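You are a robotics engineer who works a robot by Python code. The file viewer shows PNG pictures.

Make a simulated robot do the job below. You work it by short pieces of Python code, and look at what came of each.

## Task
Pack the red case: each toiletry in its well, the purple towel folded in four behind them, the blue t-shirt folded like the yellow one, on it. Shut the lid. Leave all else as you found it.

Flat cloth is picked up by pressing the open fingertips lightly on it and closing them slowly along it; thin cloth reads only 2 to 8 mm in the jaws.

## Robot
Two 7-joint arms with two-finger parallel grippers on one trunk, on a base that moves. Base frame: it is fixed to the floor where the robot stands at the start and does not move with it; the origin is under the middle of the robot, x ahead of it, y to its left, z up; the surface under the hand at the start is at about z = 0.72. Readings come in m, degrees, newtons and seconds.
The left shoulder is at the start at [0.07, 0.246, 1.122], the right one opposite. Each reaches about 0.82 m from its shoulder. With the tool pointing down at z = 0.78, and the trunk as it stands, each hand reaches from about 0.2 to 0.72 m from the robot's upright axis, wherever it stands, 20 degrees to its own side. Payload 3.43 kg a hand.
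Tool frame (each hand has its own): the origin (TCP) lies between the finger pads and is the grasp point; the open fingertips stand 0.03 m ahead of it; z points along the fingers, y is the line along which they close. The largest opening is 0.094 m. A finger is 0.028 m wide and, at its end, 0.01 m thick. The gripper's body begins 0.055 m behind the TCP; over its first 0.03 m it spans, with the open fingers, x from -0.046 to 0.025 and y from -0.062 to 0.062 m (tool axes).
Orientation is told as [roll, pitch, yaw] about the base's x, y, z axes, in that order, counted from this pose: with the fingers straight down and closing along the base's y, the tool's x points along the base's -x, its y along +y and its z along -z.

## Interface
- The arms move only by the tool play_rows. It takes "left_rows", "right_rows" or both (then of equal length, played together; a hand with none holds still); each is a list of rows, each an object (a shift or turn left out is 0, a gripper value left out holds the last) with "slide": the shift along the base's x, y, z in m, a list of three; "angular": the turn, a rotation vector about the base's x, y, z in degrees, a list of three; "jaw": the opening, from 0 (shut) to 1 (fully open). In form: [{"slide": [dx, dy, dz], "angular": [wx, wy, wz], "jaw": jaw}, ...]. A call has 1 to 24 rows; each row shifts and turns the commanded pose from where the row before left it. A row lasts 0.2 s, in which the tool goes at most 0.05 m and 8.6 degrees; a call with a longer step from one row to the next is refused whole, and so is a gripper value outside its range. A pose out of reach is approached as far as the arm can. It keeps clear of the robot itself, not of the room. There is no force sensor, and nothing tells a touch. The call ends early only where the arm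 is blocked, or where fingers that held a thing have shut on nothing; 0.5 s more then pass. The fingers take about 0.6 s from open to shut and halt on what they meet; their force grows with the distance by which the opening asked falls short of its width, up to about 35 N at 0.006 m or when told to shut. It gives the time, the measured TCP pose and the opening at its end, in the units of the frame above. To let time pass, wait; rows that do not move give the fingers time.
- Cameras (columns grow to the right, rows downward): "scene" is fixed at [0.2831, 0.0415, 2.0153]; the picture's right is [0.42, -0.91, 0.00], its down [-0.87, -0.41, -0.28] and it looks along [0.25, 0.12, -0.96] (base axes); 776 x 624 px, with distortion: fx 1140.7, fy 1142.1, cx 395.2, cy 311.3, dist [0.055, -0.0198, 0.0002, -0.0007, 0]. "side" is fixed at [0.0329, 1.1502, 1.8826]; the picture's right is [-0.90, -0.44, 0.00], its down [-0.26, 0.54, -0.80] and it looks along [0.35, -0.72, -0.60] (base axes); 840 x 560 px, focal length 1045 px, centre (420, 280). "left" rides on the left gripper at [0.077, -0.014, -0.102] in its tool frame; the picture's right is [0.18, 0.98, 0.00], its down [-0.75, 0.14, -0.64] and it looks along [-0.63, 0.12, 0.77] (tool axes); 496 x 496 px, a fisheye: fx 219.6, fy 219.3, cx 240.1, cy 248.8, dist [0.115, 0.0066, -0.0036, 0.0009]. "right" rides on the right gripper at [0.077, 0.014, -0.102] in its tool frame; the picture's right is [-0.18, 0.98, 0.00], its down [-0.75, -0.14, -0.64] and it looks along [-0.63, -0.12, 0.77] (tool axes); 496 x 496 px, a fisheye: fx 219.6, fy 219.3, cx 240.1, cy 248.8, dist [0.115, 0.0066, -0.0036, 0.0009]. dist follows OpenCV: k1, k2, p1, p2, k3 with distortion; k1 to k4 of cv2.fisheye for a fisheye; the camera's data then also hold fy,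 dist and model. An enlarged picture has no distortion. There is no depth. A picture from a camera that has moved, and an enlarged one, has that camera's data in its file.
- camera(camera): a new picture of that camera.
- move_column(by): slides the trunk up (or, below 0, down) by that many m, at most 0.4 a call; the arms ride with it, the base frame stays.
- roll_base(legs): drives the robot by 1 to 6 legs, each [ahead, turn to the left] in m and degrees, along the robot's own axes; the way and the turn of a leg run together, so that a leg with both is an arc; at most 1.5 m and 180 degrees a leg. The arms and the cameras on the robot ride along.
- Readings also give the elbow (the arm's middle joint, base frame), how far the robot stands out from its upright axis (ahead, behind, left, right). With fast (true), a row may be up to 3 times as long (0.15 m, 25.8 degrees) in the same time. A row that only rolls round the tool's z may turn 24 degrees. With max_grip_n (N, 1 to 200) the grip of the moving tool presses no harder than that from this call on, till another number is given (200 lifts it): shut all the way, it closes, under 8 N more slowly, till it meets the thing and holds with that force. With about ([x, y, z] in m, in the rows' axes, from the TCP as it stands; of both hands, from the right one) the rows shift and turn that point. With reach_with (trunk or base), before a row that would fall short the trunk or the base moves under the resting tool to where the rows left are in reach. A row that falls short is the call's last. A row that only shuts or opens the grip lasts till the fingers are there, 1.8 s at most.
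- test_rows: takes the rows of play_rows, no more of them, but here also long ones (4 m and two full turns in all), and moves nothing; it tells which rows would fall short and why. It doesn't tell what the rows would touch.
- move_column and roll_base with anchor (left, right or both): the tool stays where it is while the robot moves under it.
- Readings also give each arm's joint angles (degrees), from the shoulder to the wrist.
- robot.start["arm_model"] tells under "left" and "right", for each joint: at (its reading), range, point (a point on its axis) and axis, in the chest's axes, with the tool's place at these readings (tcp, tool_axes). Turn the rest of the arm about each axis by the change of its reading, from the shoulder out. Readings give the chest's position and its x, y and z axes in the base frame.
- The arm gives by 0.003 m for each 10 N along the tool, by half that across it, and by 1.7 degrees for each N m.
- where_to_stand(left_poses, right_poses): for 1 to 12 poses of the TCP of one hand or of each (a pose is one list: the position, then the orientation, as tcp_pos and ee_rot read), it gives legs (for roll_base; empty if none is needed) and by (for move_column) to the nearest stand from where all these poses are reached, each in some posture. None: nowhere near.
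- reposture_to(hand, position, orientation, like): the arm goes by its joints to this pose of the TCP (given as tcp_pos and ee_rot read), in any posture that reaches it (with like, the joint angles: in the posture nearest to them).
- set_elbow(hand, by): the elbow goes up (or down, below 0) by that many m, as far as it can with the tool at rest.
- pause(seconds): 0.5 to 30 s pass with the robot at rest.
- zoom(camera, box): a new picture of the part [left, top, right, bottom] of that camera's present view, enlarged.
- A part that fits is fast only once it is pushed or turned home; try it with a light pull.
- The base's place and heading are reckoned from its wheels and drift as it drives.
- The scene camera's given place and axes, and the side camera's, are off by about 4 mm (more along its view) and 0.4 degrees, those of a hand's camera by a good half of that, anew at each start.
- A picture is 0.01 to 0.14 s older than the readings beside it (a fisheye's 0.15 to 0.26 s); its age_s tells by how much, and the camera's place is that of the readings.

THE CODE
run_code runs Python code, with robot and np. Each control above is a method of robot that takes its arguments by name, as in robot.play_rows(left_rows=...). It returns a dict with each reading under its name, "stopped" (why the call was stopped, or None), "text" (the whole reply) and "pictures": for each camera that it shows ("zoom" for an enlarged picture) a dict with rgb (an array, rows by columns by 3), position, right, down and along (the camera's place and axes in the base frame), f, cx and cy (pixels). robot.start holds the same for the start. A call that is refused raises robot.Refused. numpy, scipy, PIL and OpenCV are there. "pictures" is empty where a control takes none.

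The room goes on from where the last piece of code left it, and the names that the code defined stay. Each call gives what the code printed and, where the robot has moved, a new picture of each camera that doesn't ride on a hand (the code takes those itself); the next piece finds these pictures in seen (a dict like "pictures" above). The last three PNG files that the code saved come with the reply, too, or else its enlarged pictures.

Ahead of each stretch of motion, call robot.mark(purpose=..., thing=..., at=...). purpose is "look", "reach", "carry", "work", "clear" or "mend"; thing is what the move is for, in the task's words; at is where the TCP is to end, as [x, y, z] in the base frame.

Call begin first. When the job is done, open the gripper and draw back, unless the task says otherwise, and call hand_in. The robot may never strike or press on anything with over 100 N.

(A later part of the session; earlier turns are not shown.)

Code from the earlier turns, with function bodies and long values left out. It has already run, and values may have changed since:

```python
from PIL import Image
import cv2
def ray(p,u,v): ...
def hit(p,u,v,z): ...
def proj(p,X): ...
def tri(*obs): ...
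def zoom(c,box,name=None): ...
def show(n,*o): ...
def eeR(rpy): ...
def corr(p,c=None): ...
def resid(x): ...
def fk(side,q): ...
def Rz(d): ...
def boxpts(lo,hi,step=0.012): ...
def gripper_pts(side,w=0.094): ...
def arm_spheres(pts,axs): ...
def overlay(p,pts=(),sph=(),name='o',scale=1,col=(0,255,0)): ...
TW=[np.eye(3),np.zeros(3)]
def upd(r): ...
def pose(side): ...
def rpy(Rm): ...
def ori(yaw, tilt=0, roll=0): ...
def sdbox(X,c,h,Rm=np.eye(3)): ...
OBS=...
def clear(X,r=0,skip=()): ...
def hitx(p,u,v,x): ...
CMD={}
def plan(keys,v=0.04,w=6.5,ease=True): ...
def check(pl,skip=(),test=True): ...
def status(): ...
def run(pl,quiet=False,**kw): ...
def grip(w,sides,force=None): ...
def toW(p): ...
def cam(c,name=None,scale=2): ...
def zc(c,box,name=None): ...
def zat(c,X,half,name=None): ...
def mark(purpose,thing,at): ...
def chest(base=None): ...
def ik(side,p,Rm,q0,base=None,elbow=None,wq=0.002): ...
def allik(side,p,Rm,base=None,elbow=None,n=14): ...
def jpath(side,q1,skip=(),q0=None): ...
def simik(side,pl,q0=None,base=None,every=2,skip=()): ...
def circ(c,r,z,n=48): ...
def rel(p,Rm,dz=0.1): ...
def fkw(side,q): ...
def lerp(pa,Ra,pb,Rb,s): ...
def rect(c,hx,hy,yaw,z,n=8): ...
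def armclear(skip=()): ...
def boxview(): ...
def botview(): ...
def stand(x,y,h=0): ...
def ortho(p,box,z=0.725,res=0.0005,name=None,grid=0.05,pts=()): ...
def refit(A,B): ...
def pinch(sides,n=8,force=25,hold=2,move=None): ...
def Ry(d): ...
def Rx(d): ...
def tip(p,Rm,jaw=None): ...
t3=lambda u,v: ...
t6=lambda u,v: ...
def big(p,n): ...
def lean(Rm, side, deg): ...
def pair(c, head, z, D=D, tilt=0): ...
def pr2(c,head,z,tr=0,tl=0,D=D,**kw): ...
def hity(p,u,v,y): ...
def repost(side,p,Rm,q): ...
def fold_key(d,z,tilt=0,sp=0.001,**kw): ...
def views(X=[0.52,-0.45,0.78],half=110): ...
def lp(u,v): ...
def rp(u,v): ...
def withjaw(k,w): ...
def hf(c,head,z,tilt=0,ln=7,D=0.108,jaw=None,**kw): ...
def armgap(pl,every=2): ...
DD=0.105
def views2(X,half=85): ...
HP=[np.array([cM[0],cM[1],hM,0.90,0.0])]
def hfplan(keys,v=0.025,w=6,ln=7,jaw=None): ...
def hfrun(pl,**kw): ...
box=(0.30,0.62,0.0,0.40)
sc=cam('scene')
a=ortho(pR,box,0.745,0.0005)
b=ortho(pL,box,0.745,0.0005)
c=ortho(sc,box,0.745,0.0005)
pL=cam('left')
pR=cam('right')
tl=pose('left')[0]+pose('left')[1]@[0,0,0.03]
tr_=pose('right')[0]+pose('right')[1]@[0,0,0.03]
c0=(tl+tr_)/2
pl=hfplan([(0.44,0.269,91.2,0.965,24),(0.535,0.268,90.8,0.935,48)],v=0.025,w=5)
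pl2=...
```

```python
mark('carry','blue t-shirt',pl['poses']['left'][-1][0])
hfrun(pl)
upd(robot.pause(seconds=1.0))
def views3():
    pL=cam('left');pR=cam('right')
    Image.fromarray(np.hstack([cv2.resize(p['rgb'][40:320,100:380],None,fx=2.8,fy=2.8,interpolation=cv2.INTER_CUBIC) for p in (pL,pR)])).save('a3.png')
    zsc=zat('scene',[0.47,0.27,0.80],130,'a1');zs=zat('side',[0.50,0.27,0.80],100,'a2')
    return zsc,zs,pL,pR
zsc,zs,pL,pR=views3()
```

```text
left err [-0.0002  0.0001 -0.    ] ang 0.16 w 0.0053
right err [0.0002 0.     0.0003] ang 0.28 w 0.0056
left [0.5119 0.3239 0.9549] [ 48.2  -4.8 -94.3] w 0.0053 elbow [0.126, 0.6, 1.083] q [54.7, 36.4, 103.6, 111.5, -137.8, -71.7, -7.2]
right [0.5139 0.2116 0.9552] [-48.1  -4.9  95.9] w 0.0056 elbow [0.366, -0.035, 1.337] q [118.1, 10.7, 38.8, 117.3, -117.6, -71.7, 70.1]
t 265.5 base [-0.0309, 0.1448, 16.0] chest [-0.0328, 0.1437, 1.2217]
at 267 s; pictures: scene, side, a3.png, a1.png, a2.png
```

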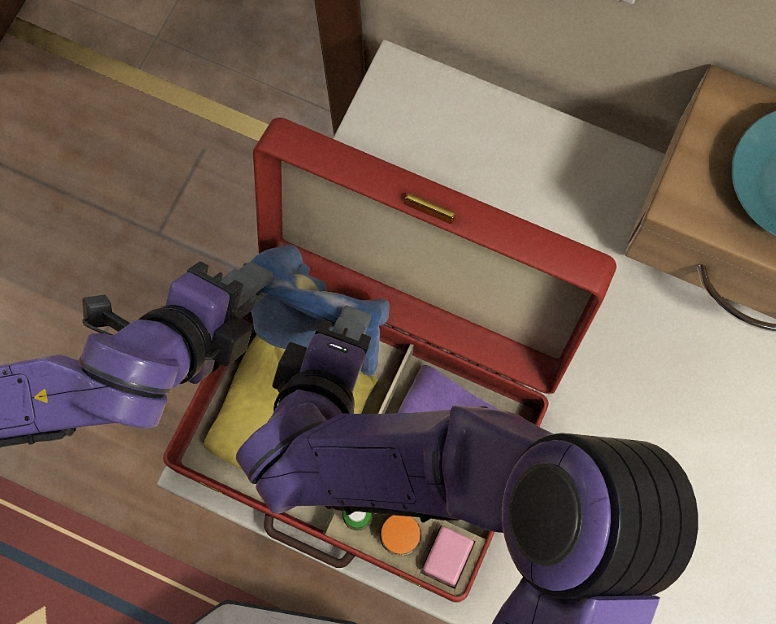

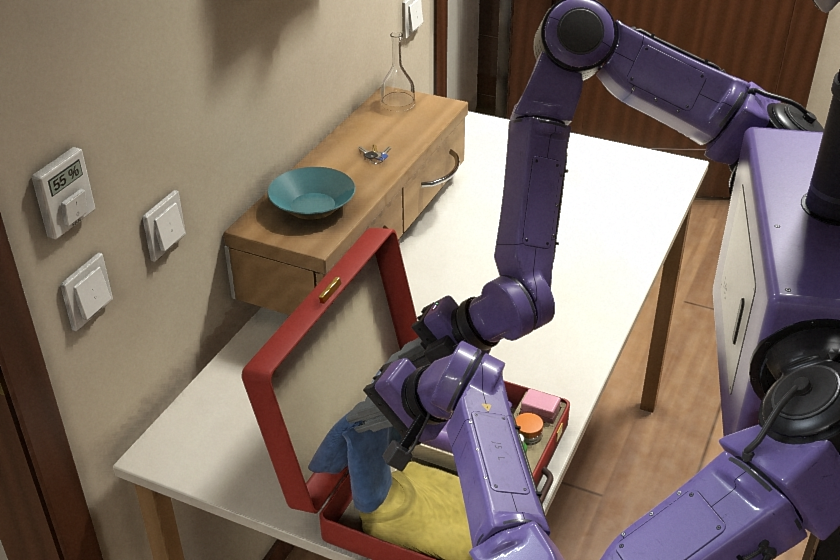

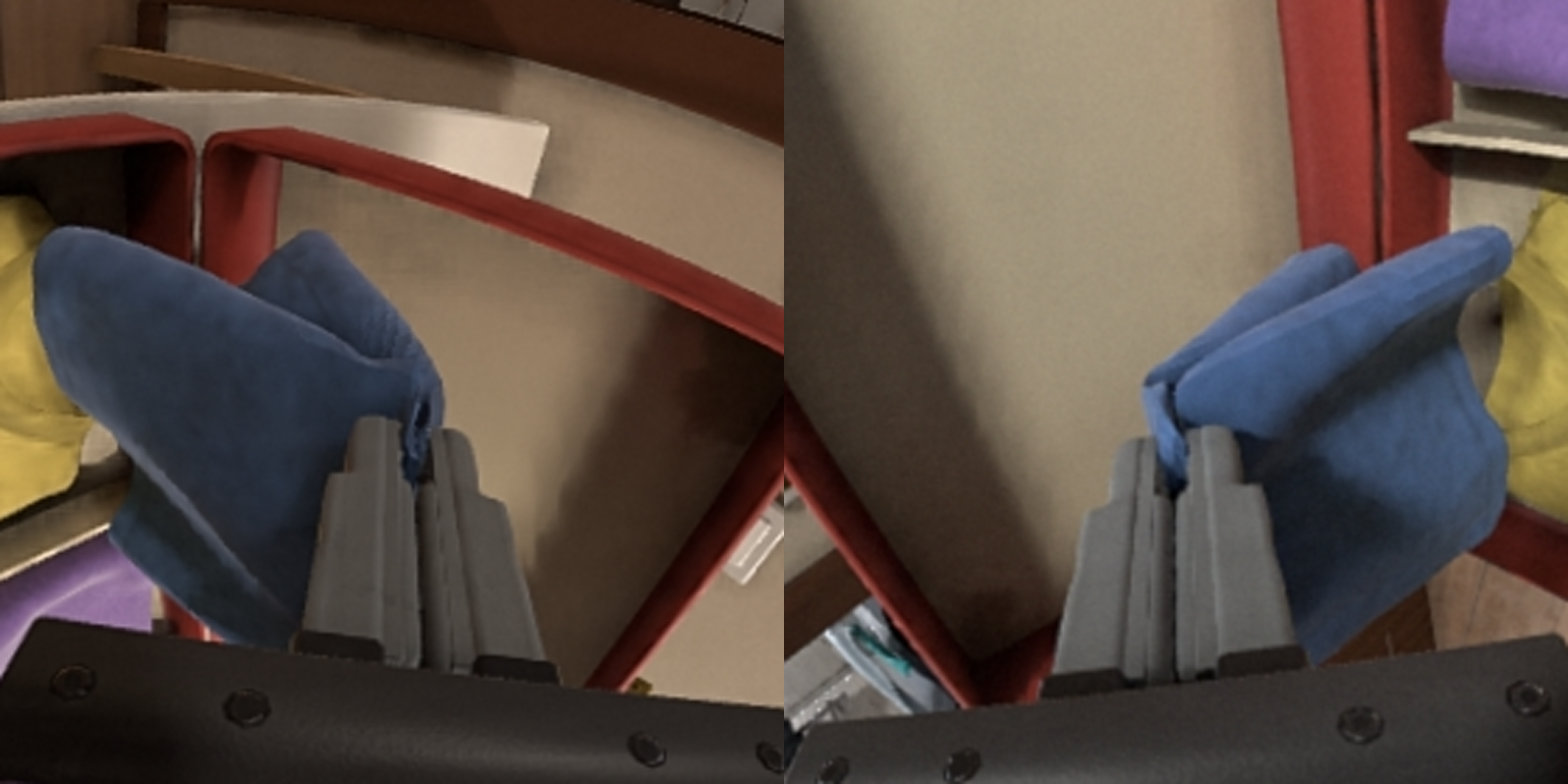

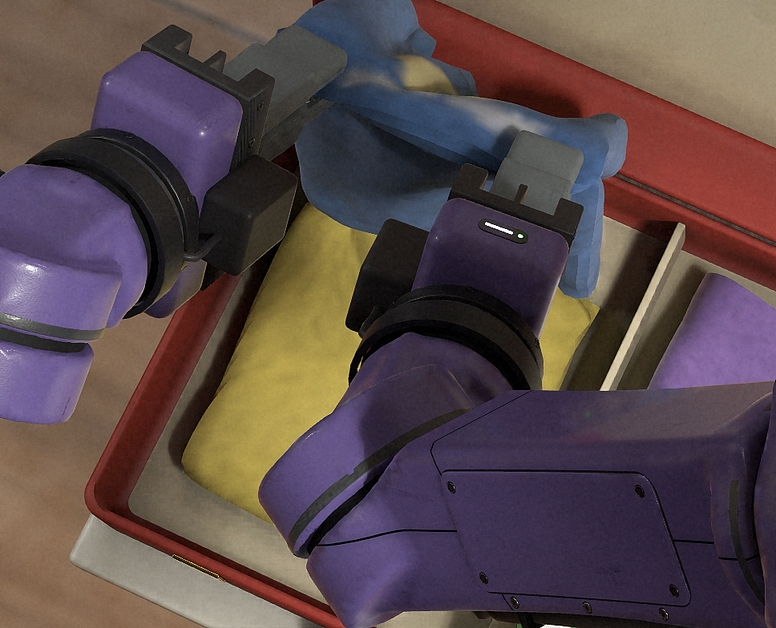

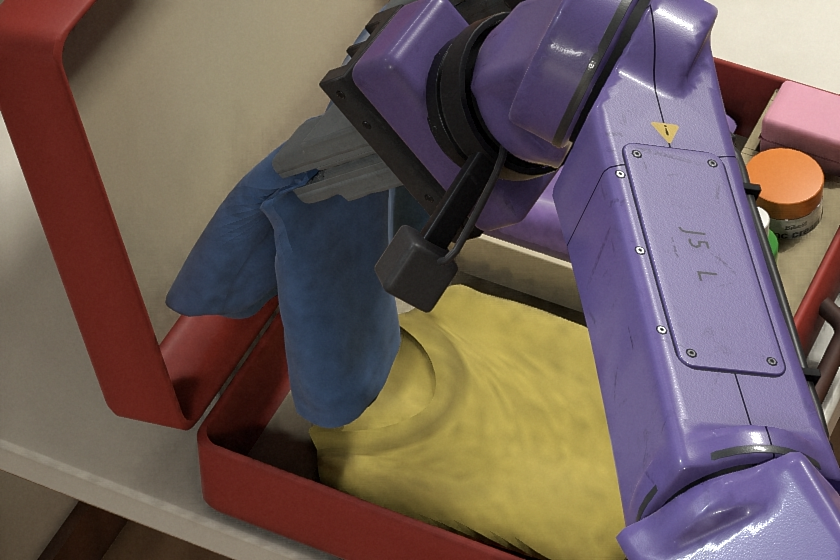

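```python
def l3(u,v): return (100+u/2.8,40+v/2.8)
def r3(u,v): return (100+(u-784)/2.8,40+v/2.8)
show('hem L',(pL,*l3(48,235)),(zs,335,427))
show('hem L front',(pL,*l3(52,375)),(zs,390,372),(pR,*r3(1505,500)))
show('hem R',(pR,*r3(1505,240)),(zsc,580,296))
show('shoulder L',(pL,*l3(318,232)),(zs,168,303))
show('shoulder R',(pR,*r3(1335,247)),(zsc,622,122))
show('yellow collar tip L',(zs,311,428),(pL,*l3(20,200)))
print(pose('left')[0]+pose('left')[1]@[0,0,0.03])
```

```text
hem L [0.5149 0.3352 0.7761] [0.0001, 0.0001]
hem L front [0.5013 0.2993 0.7956] [0.0069, 0.0068, 0.0015]
hem R [0.5163 0.1936 0.803 ] [0.0017, 0.0017]
shoulder L [0.6038 0.3368 0.8215] [0.0015, 0.0015]
shoulder R [0.6036 0.217  0.7777] [0.0005, 0.0005]
yellow collar tip L [0.5075 0.3556 0.797 ] [0.0081, 0.0081]
[0.5341 0.3205 0.9349]
at 267 s; pictures: none, as the robot has not moved
```

```python
pl=hfplan([(0.548,0.268,90.8,0.905,48),(0.546,0.268,90.8,0.884,48),(0.515,0.268,90.8,0.876,48)],v=0.014,w=5)
check(pl)
mark('carry','blue t-shirt',pl['poses']['left'][-1][0])
hfrun(pl)
zsc,zs,pL,pR=views3()
```

```text
left N 7 min clear (0.0501, 'lid', 4)
right N 7 min clear (0.0483, 'lid', 4)
every row is in reach
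left err [-0.      0.0001 -0.    ] ang 0.16 w 0.0053
right err [-0.0002  0.0001  0.0002] ang 0.17 w 0.0056
left [0.4921 0.3239 0.8959] [ 48.2  -4.8 -94.3] w 0.0053 elbow [0.108, 0.598, 1.063] q [49.0, 37.3, 99.9, 109.8, -148.6, -65.7, -4.7]
right [0.4935 0.2116 0.8961] [-48.1  -4.8  96. ] w 0.0056 elbow [0.378, -0.012, 1.291] q [108.5, 6.7, 36.7, 114.0, -122.8, -76.5, 78.2]
t 268.6 base [-0.0309, 0.1448, 16.0] chest [-0.0326, 0.1436, 1.2218]
at 269 s; pictures: scene, side, a3.png, a1.png, a2.png
```

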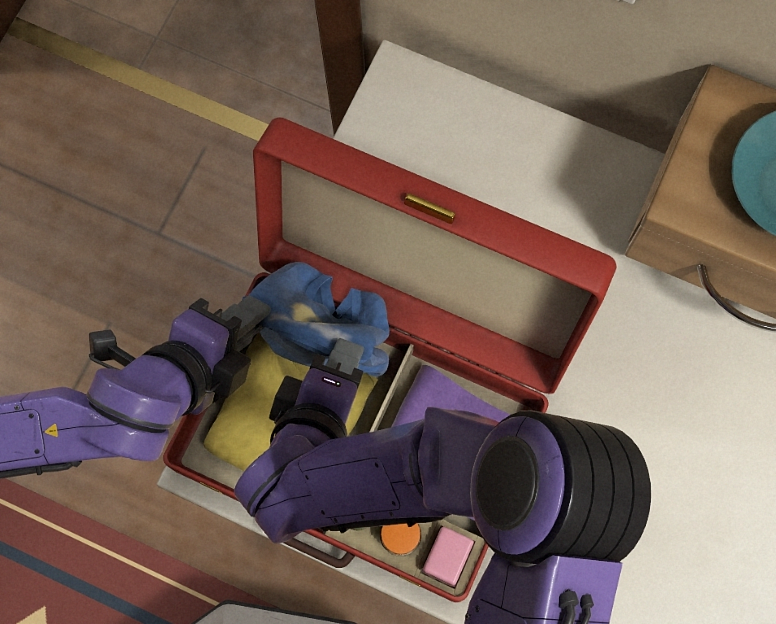

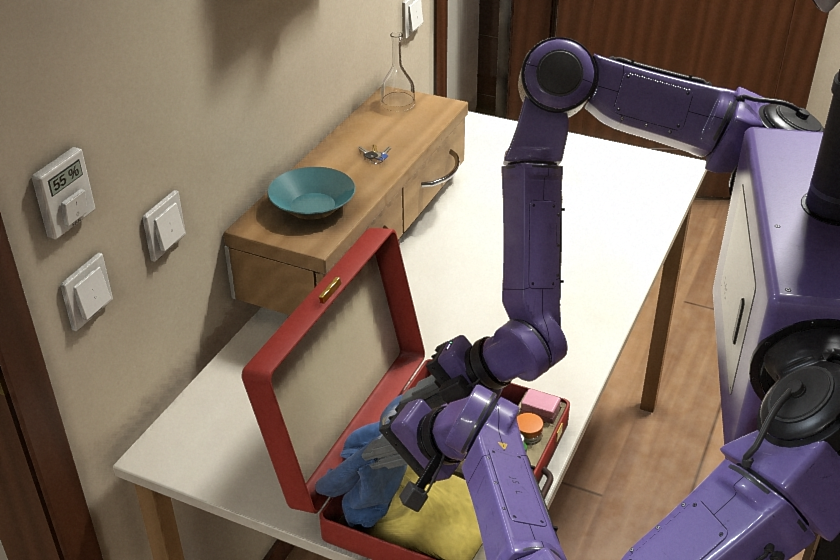

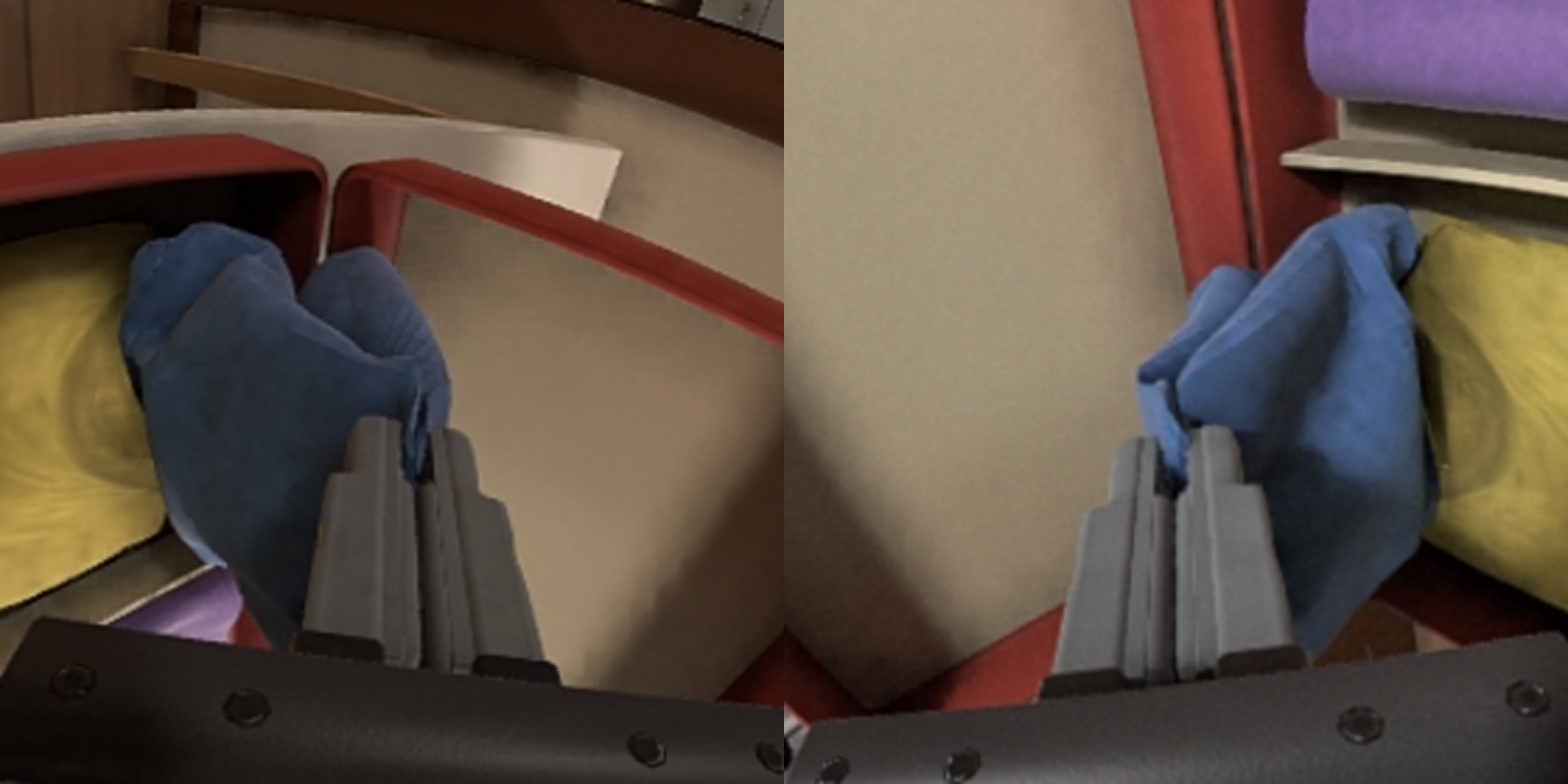

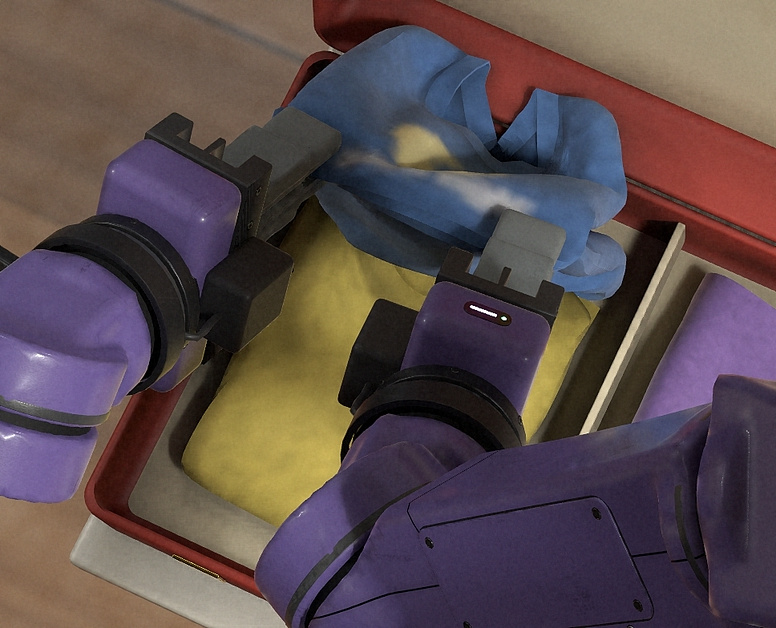

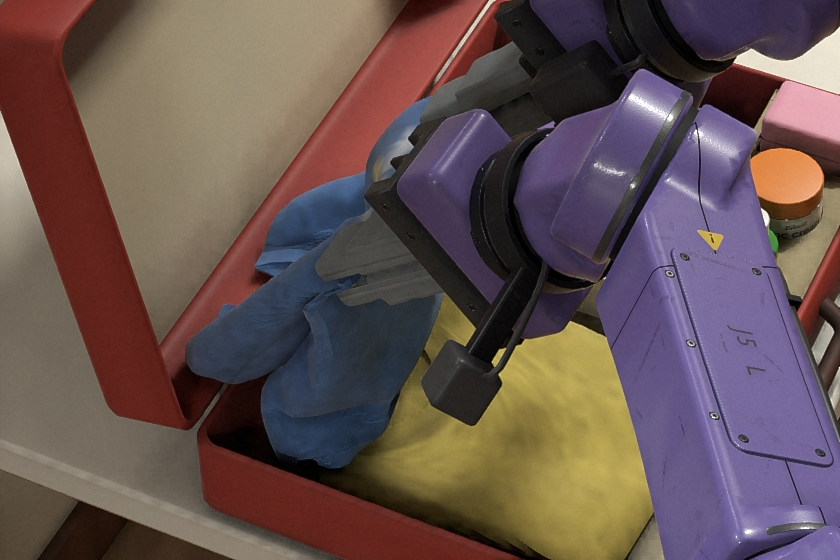

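```python
pl=hfplan([(0.48,0.268,90.8,0.879,48),(0.445,0.268,90.8,0.866,47)],v=0.014,w=5)
check(pl)
mark('carry','blue t-shirt',pl['poses']['left'][-1][0])
hfrun(pl)
zsc,zs,pL,pR=views3()
```

```text
left N 6 min clear (0.079, 'lid', 0)
right N 6 min clear (0.0772, 'lid', 0)
every row is in reach
left err [ 0.0001 -0.0001  0.0004] ang 0.18 w 0.0053
right err [-0.0002  0.0002 -0.0003] ang 0.3 w 0.0056
left [0.4226 0.3238 0.8867] [ 47.2  -4.9 -94.2] w 0.0053 elbow [0.068, 0.618, 1.059] q [42.8, 44.4, 98.4, 121.9, -154.0, -70.6, 1.3]
right [0.4238 0.2118 0.886 ] [-47.   -4.6  95.8] w 0.0056 elbow [0.374, 0.013, 1.279] q [105.9, 2.0, 39.0, 120.6, -117.2, -87.9, 88.7]
t 270.3 base [-0.0309, 0.1448, 16.0] chest [-0.0327, 0.1436, 1.2223]
at 271 s; pictures: scene, side, a3.png, a1.png, a2.png
```

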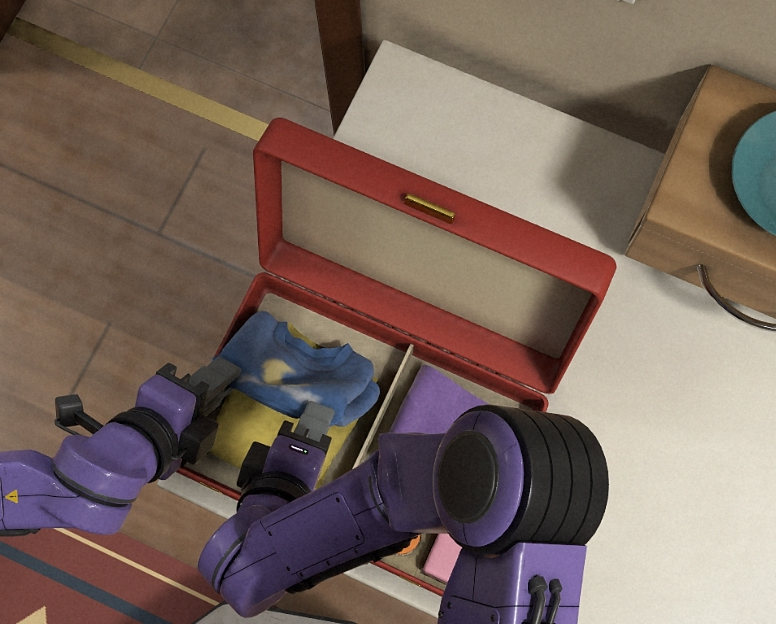

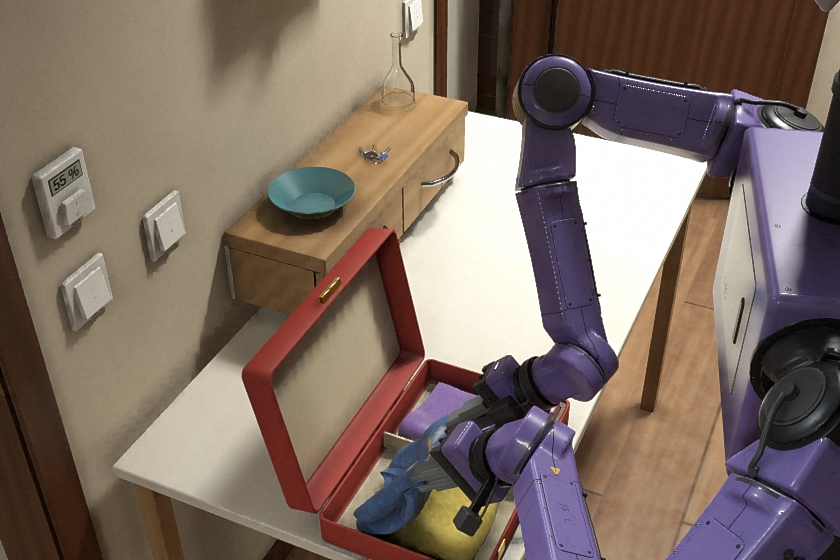

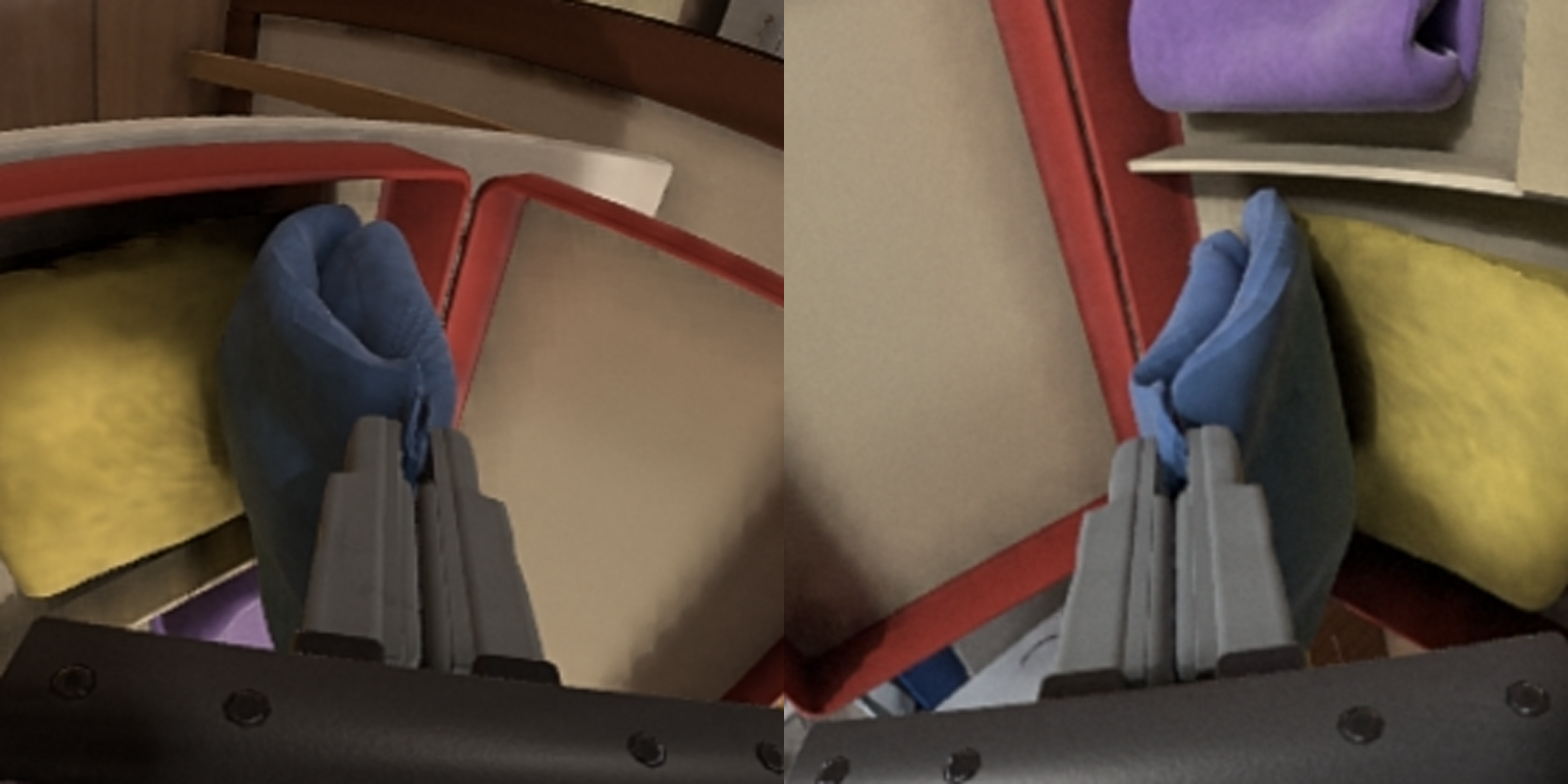

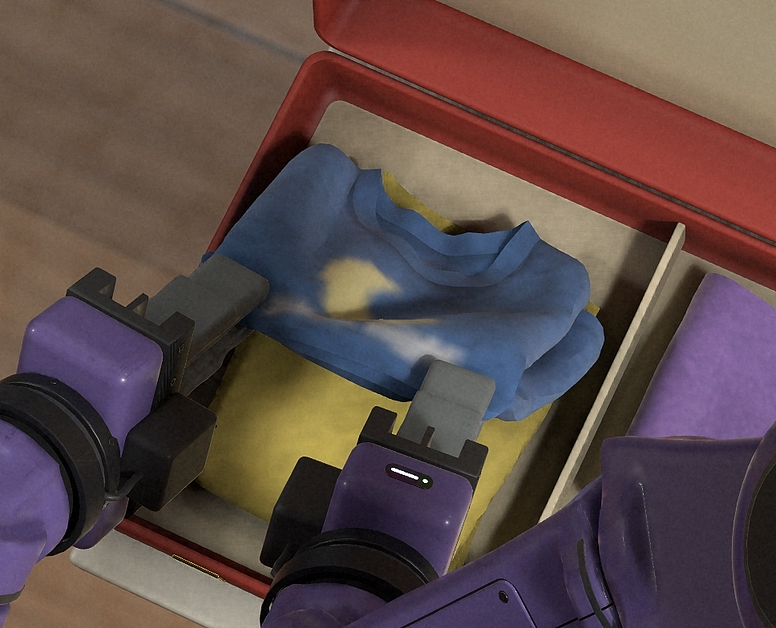

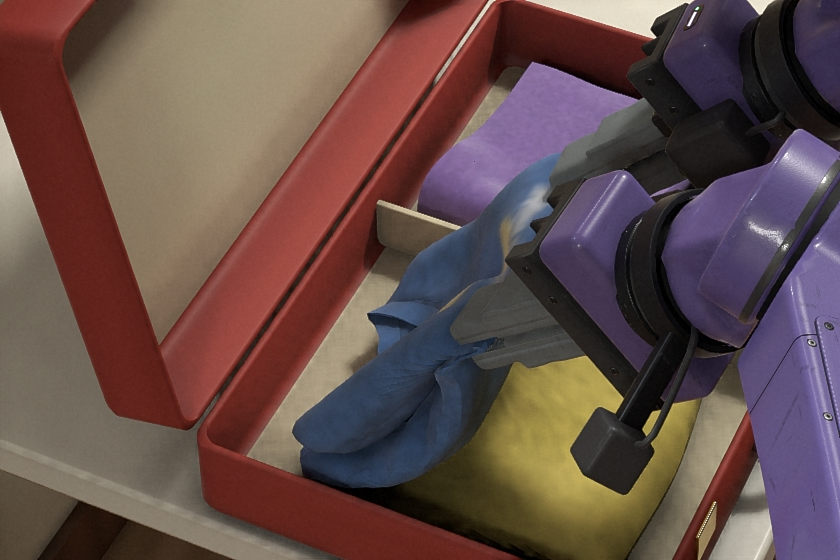

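```python
pl=hfplan([(0.418,0.268,90.8,0.832,45),(0.399,0.268,90.8,0.795,42),(0.389,0.268,90.8,0.766,40)],v=0.014,w=5)
check(pl,skip=('case',))
# clearance to the case's front wall top and handle
mn=1
for s in('left','right'):
    for p,Rm,j in pl['poses'][s]:
        g=gripper_pts(s,0.022)@Rm.T+p
        dx=np.maximum(np.maximum(0.305-g[:,0],g[:,0]-0.346),0);dz=np.maximum(g[:,2]-0.771,0);dy=np.maximum(g[:,1]-0.366,0)
        mn=min(mn,np.sqrt(dx**2+dz**2+dy**2).min())
print('front wall gap',mn)
mark('carry','blue t-shirt',pl['poses']['left'][-1][0])
if mn>0.008: hfrun(pl)
zsc,zs,pL,pR=views3()
```

```text
left N 9 min clear (0.0383, 'table', 9)
right N 9 min clear (0.0383, 'table', 9)
every row is in reach
front wall gap 0.002263169340543482
at 272 s; pictures: scene, side, a3.png, a1.png, a2.png
```

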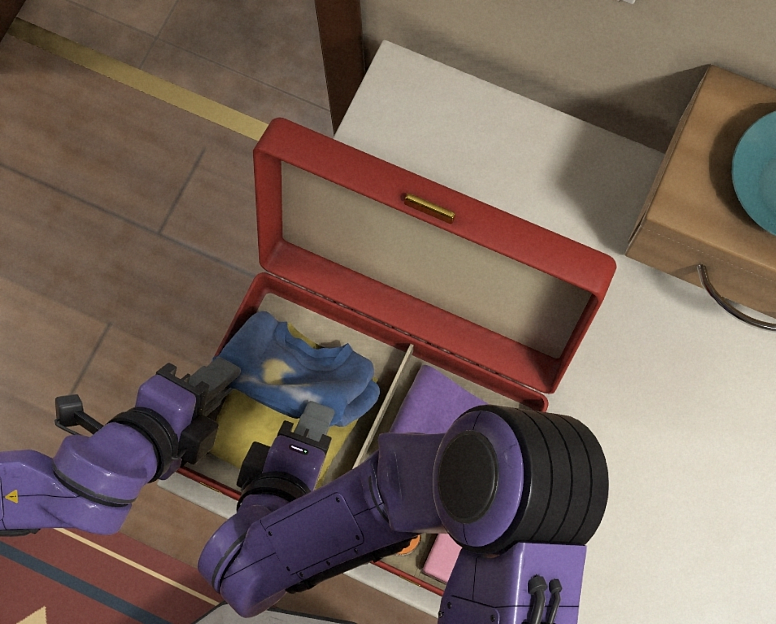

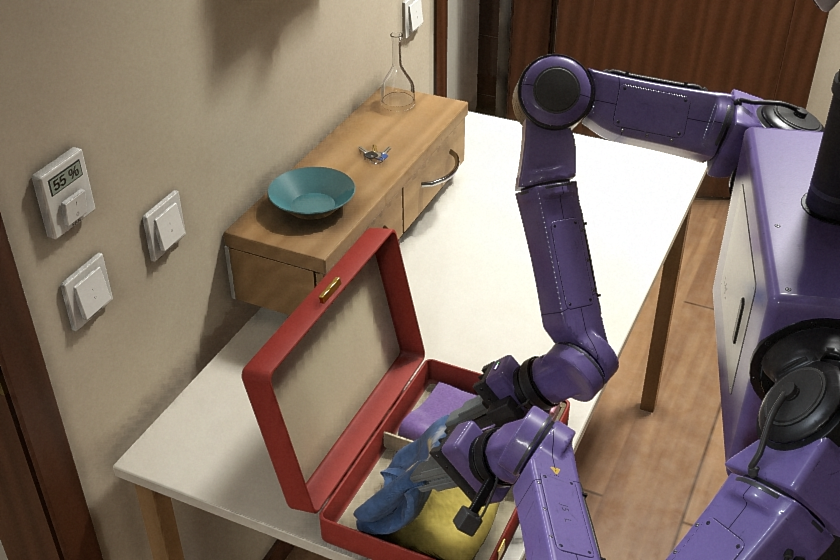

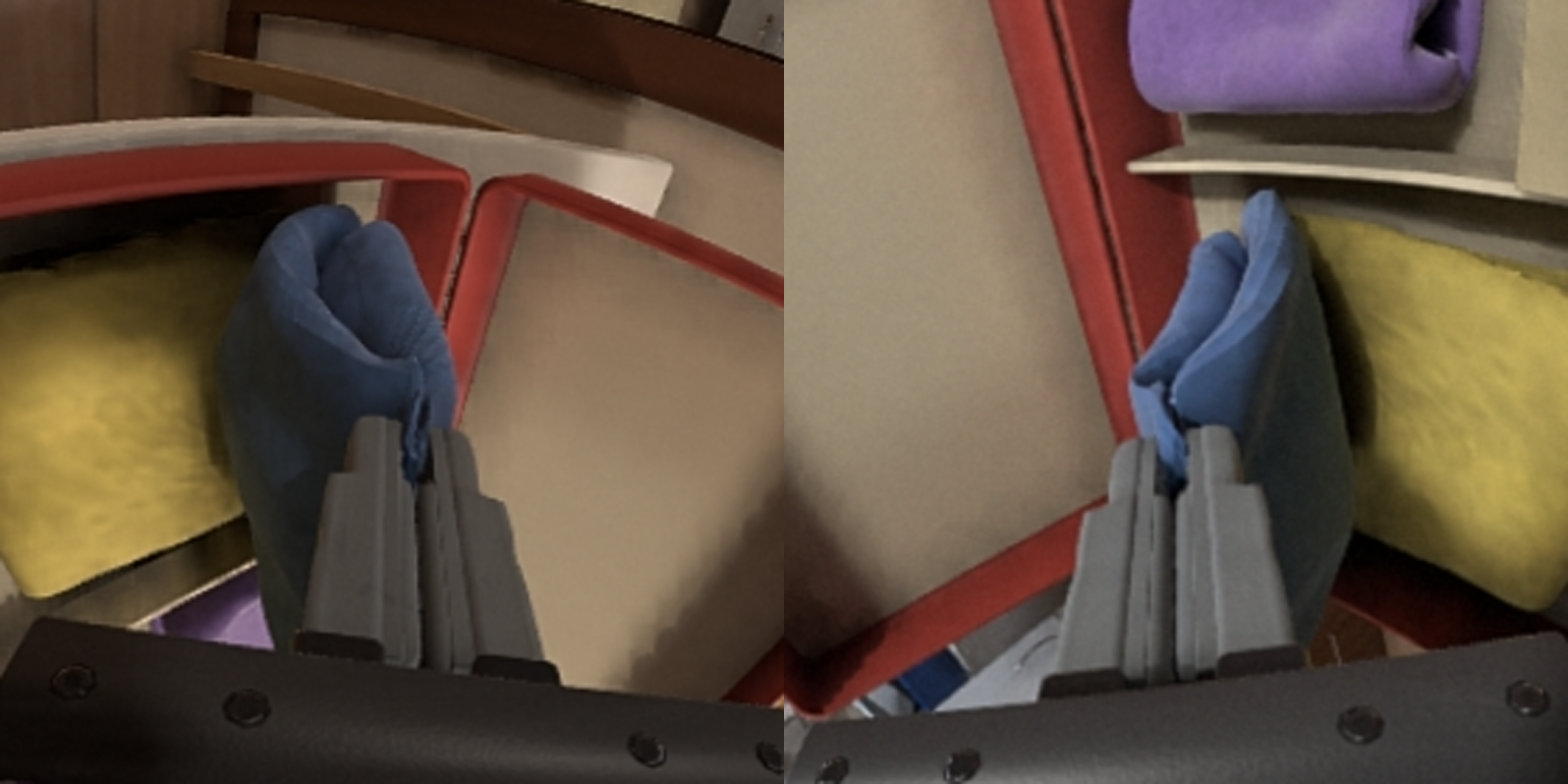

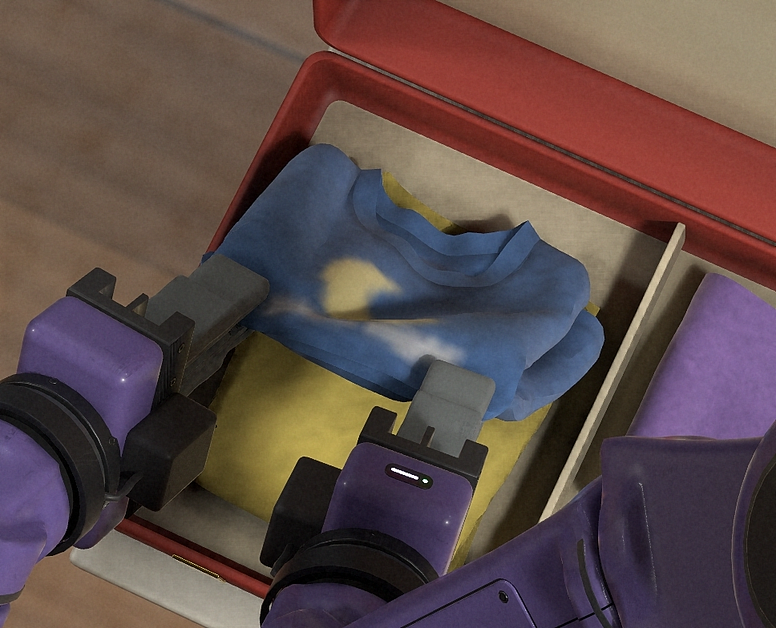

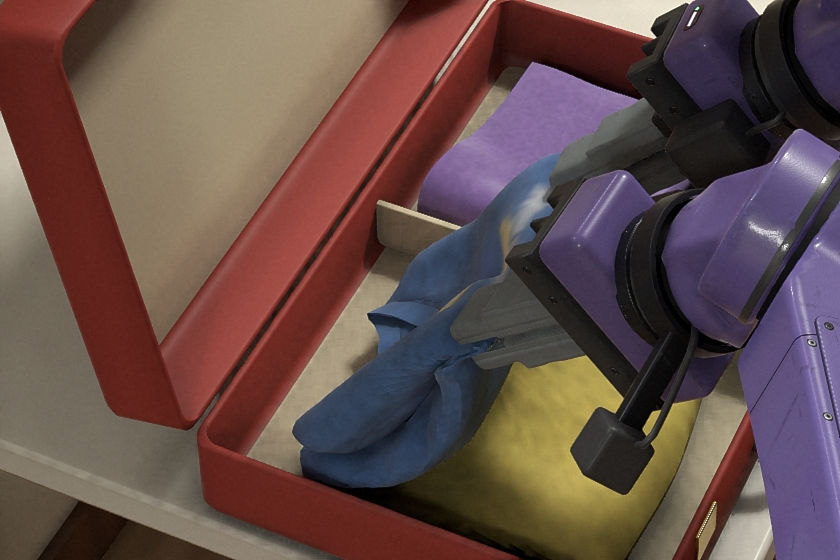

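```python
def wallgap(p,Rm,w,s):
    g0=gripper_pts(s,w);g=g0@Rm.T+p
    dx=np.maximum(np.maximum(0.337-g[:,0],g[:,0]-0.346),0);dz=np.maximum(g[:,2]-0.771,0);dy=np.maximum(g[:,1]-0.366,0)
    d=np.sqrt(dx**2+dz**2+dy**2);i=d.argmin();return round(float(d[i]),4),g0[i],g[i]
for T in (40,34,30,26):
    k=hf([0.389,0.268],90.8,0.766,tilt=T,D=DD)
    print(T,[wallgap(k[s][0],k[s][1],0.022,s) for s in('left','right')])
```

```text
40 [(0.0023, array([-0.0053, -0.027 ,  0.    ]), array([0.3481, 0.3183, 0.772 ])), (0.0032, array([-0.016,  0.027,  0.   ]), array([0.3485, 0.2272, 0.7729]))]
34 [(0.005, array([ 0.016, -0.027,  0.   ]), array([0.3501, 0.3395, 0.774 ])), (0.0066, array([0.0053, 0.027 , 0.    ]), array([0.3512, 0.206 , 0.775 ]))]
30 [(0.0073, array([ 0.016, -0.027,  0.   ]), array([0.3507, 0.3395, 0.7766])), (0.0087, array([0.016, 0.027, 0.   ]), array([0.3527, 0.1954, 0.7766]))]
26 [(0.0099, array([ 0.016, -0.027,  0.   ]), array([0.3515, 0.3395, 0.7792])), (0.0111, array([0.016, 0.027, 0.   ]), array([0.3535, 0.1955, 0.7792]))]
at 272 s; pictures: none, as the robot has not moved
```

```python
pl=hfplan([(0.418,0.268,90.8,0.832,42),(0.400,0.268,90.8,0.797,36),(0.390,0.268,90.8,0.768,31)],v=0.014,w=5)
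check(pl,skip=('case',))
print([min(wallgap(p,Rm,0.006,s)[0] for p,Rm,j in pl['poses'][s]) for s in('left','right')])
mark('carry','blue t-shirt',pl['poses']['left'][-1][0])
hfrun(pl)
zsc,zs,pL,pR=views3()
```

```text
left N 9 min clear (0.0414, 'table', 9)
right N 9 min clear (0.0414, 'table', 9)
every row is in reach
[0.0166, 0.0182]
left err [-0.0001  0.     -0.    ] ang 0.32 w 0.0053
right err [-0.0003 -0.0002  0.0005] ang 0.29 w 0.0054
left [0.3738 0.324  0.7935] [ 31.4  -5.9 -92.6] w 0.0053 elbow [0.061, 0.608, 1.043] q [39.0, 42.6, 94.2, 114.5, -145.3, -69.0, -2.1]
right [0.3752 0.2114 0.794 ] [-31.   -6.2  94.5] w 0.0054 elbow [0.379, 0.017, 1.218] q [93.7, 1.4, 36.9, 112.8, -122.8, -72.8, 83.0]
t 274.7 base [-0.0309, 0.1448, 16.0] chest [-0.033, 0.1436, 1.2227]
at 276 s; pictures: scene, side, a3.png, a1.png, a2.png
```

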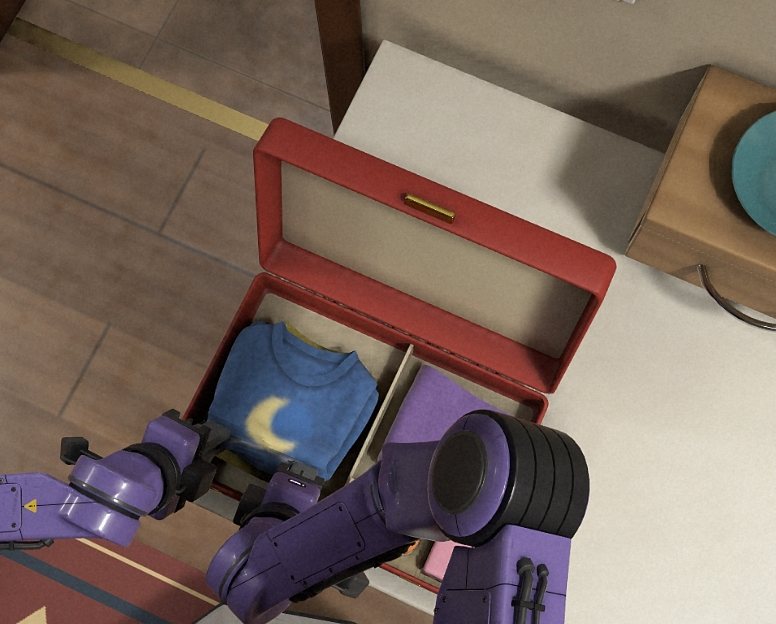

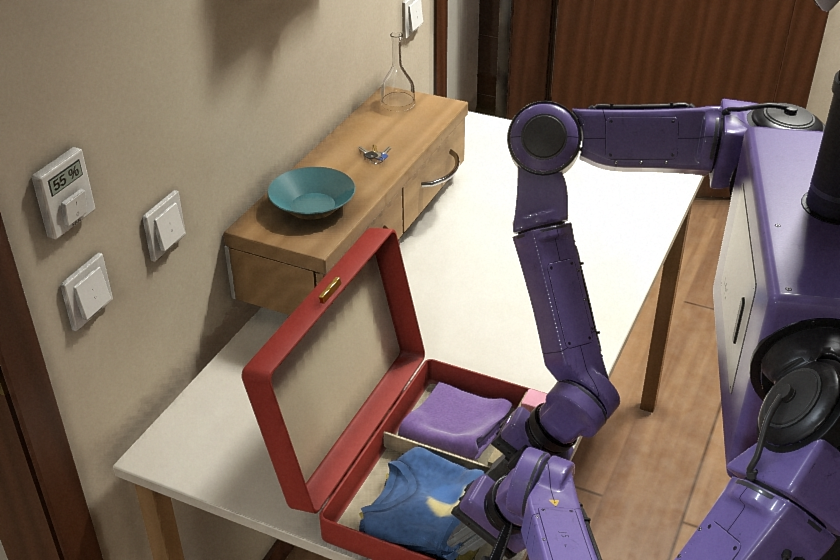

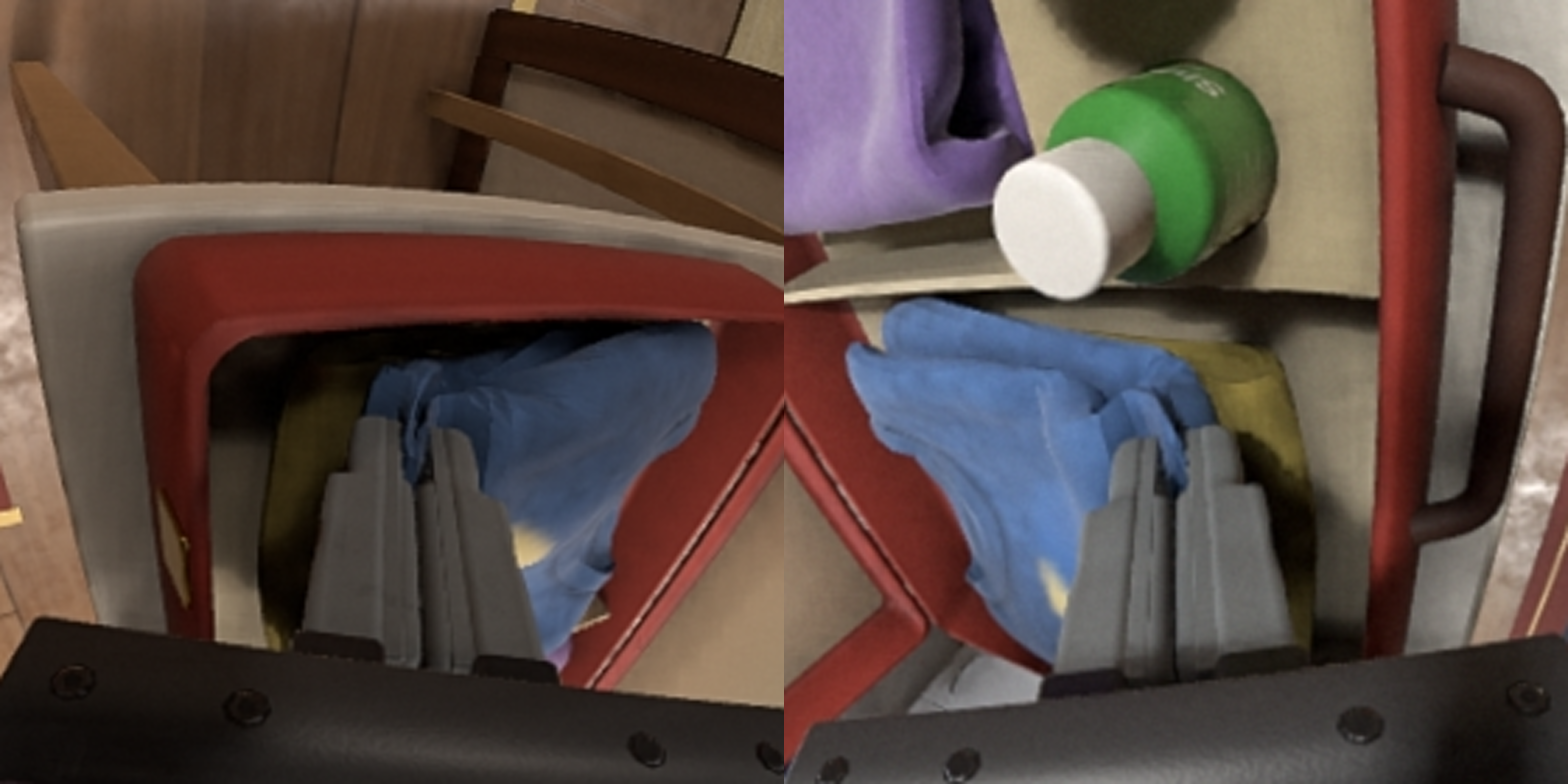

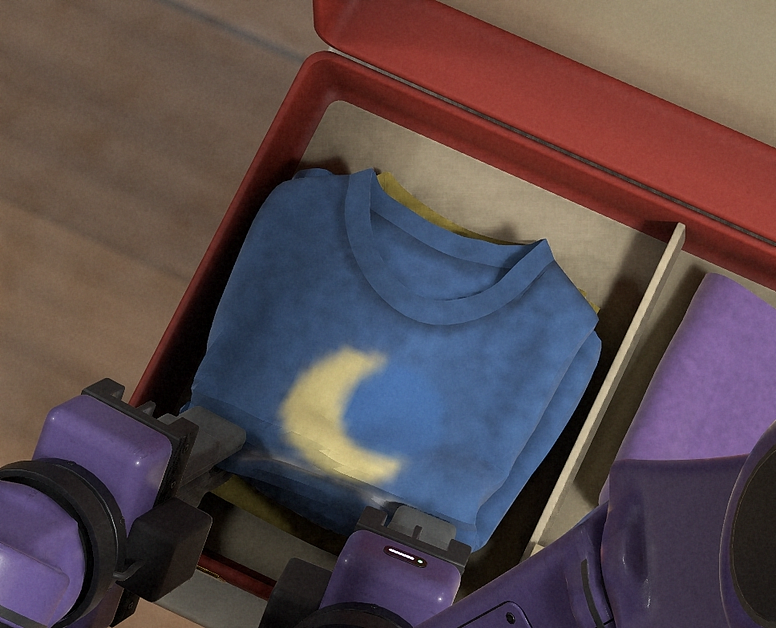

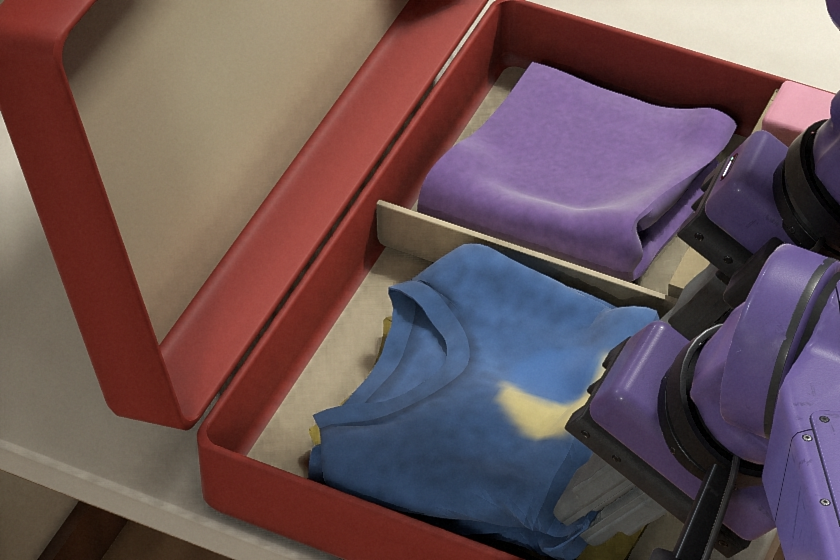

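```python
k1=hf([0.391,0.268],90.8,0.770,tilt=31,D=DD,jaw=0.021,n=4)
k1b=hf([0.391,0.268],90.8,0.770,tilt=31,D=DD,jaw=0.021,n=1)
k2=hf([0.372,0.268],90.8,0.803,tilt=30,D=DD+0.004,jaw=0.023,v=0.012)
pl=plan([k1,k1b,k2])
print([min(wallgap(p,Rm,j*0.094,s)[0] for p,Rm,j in pl['poses'][s]) for s in('left','right')])
check(pl,skip=('case',))
mark('clear','blue t-shirt',pl['poses']['left'][-1][0])
run(pl)
zsc,zs,pL,pR=views3()
```

```text
[0.0115, 0.0128]
left N 9 min clear (0.038, 'table', 5)
right N 9 min clear (0.038, 'table', 5)
every row is in reach
left err [-0.0001  0.0005 -0.0002] ang 0.35 w 0.023
right err [-0.0006 -0.0003 -0.0002] ang 0.27 w 0.0237
left [0.3562 0.3264 0.8286] [ 30.4  -5.9 -92.5] w 0.023 elbow [0.055, 0.622, 1.056] q [41.0, 46.6, 94.8, 122.9, -140.0, -75.3, 0.3]
right [0.3574 0.2093 0.8286] [-30.1  -6.3  94.4] w 0.0237 elbow [0.38, 0.01, 1.242] q [98.6, 2.9, 40.1, 120.1, -118.2, -76.0, 83.9]
t 282.6 base [-0.0309, 0.1448, 16.0] chest [-0.033, 0.1437, 1.221]
at 283 s; pictures: scene, side, a3.png, a1.png, a2.png
```

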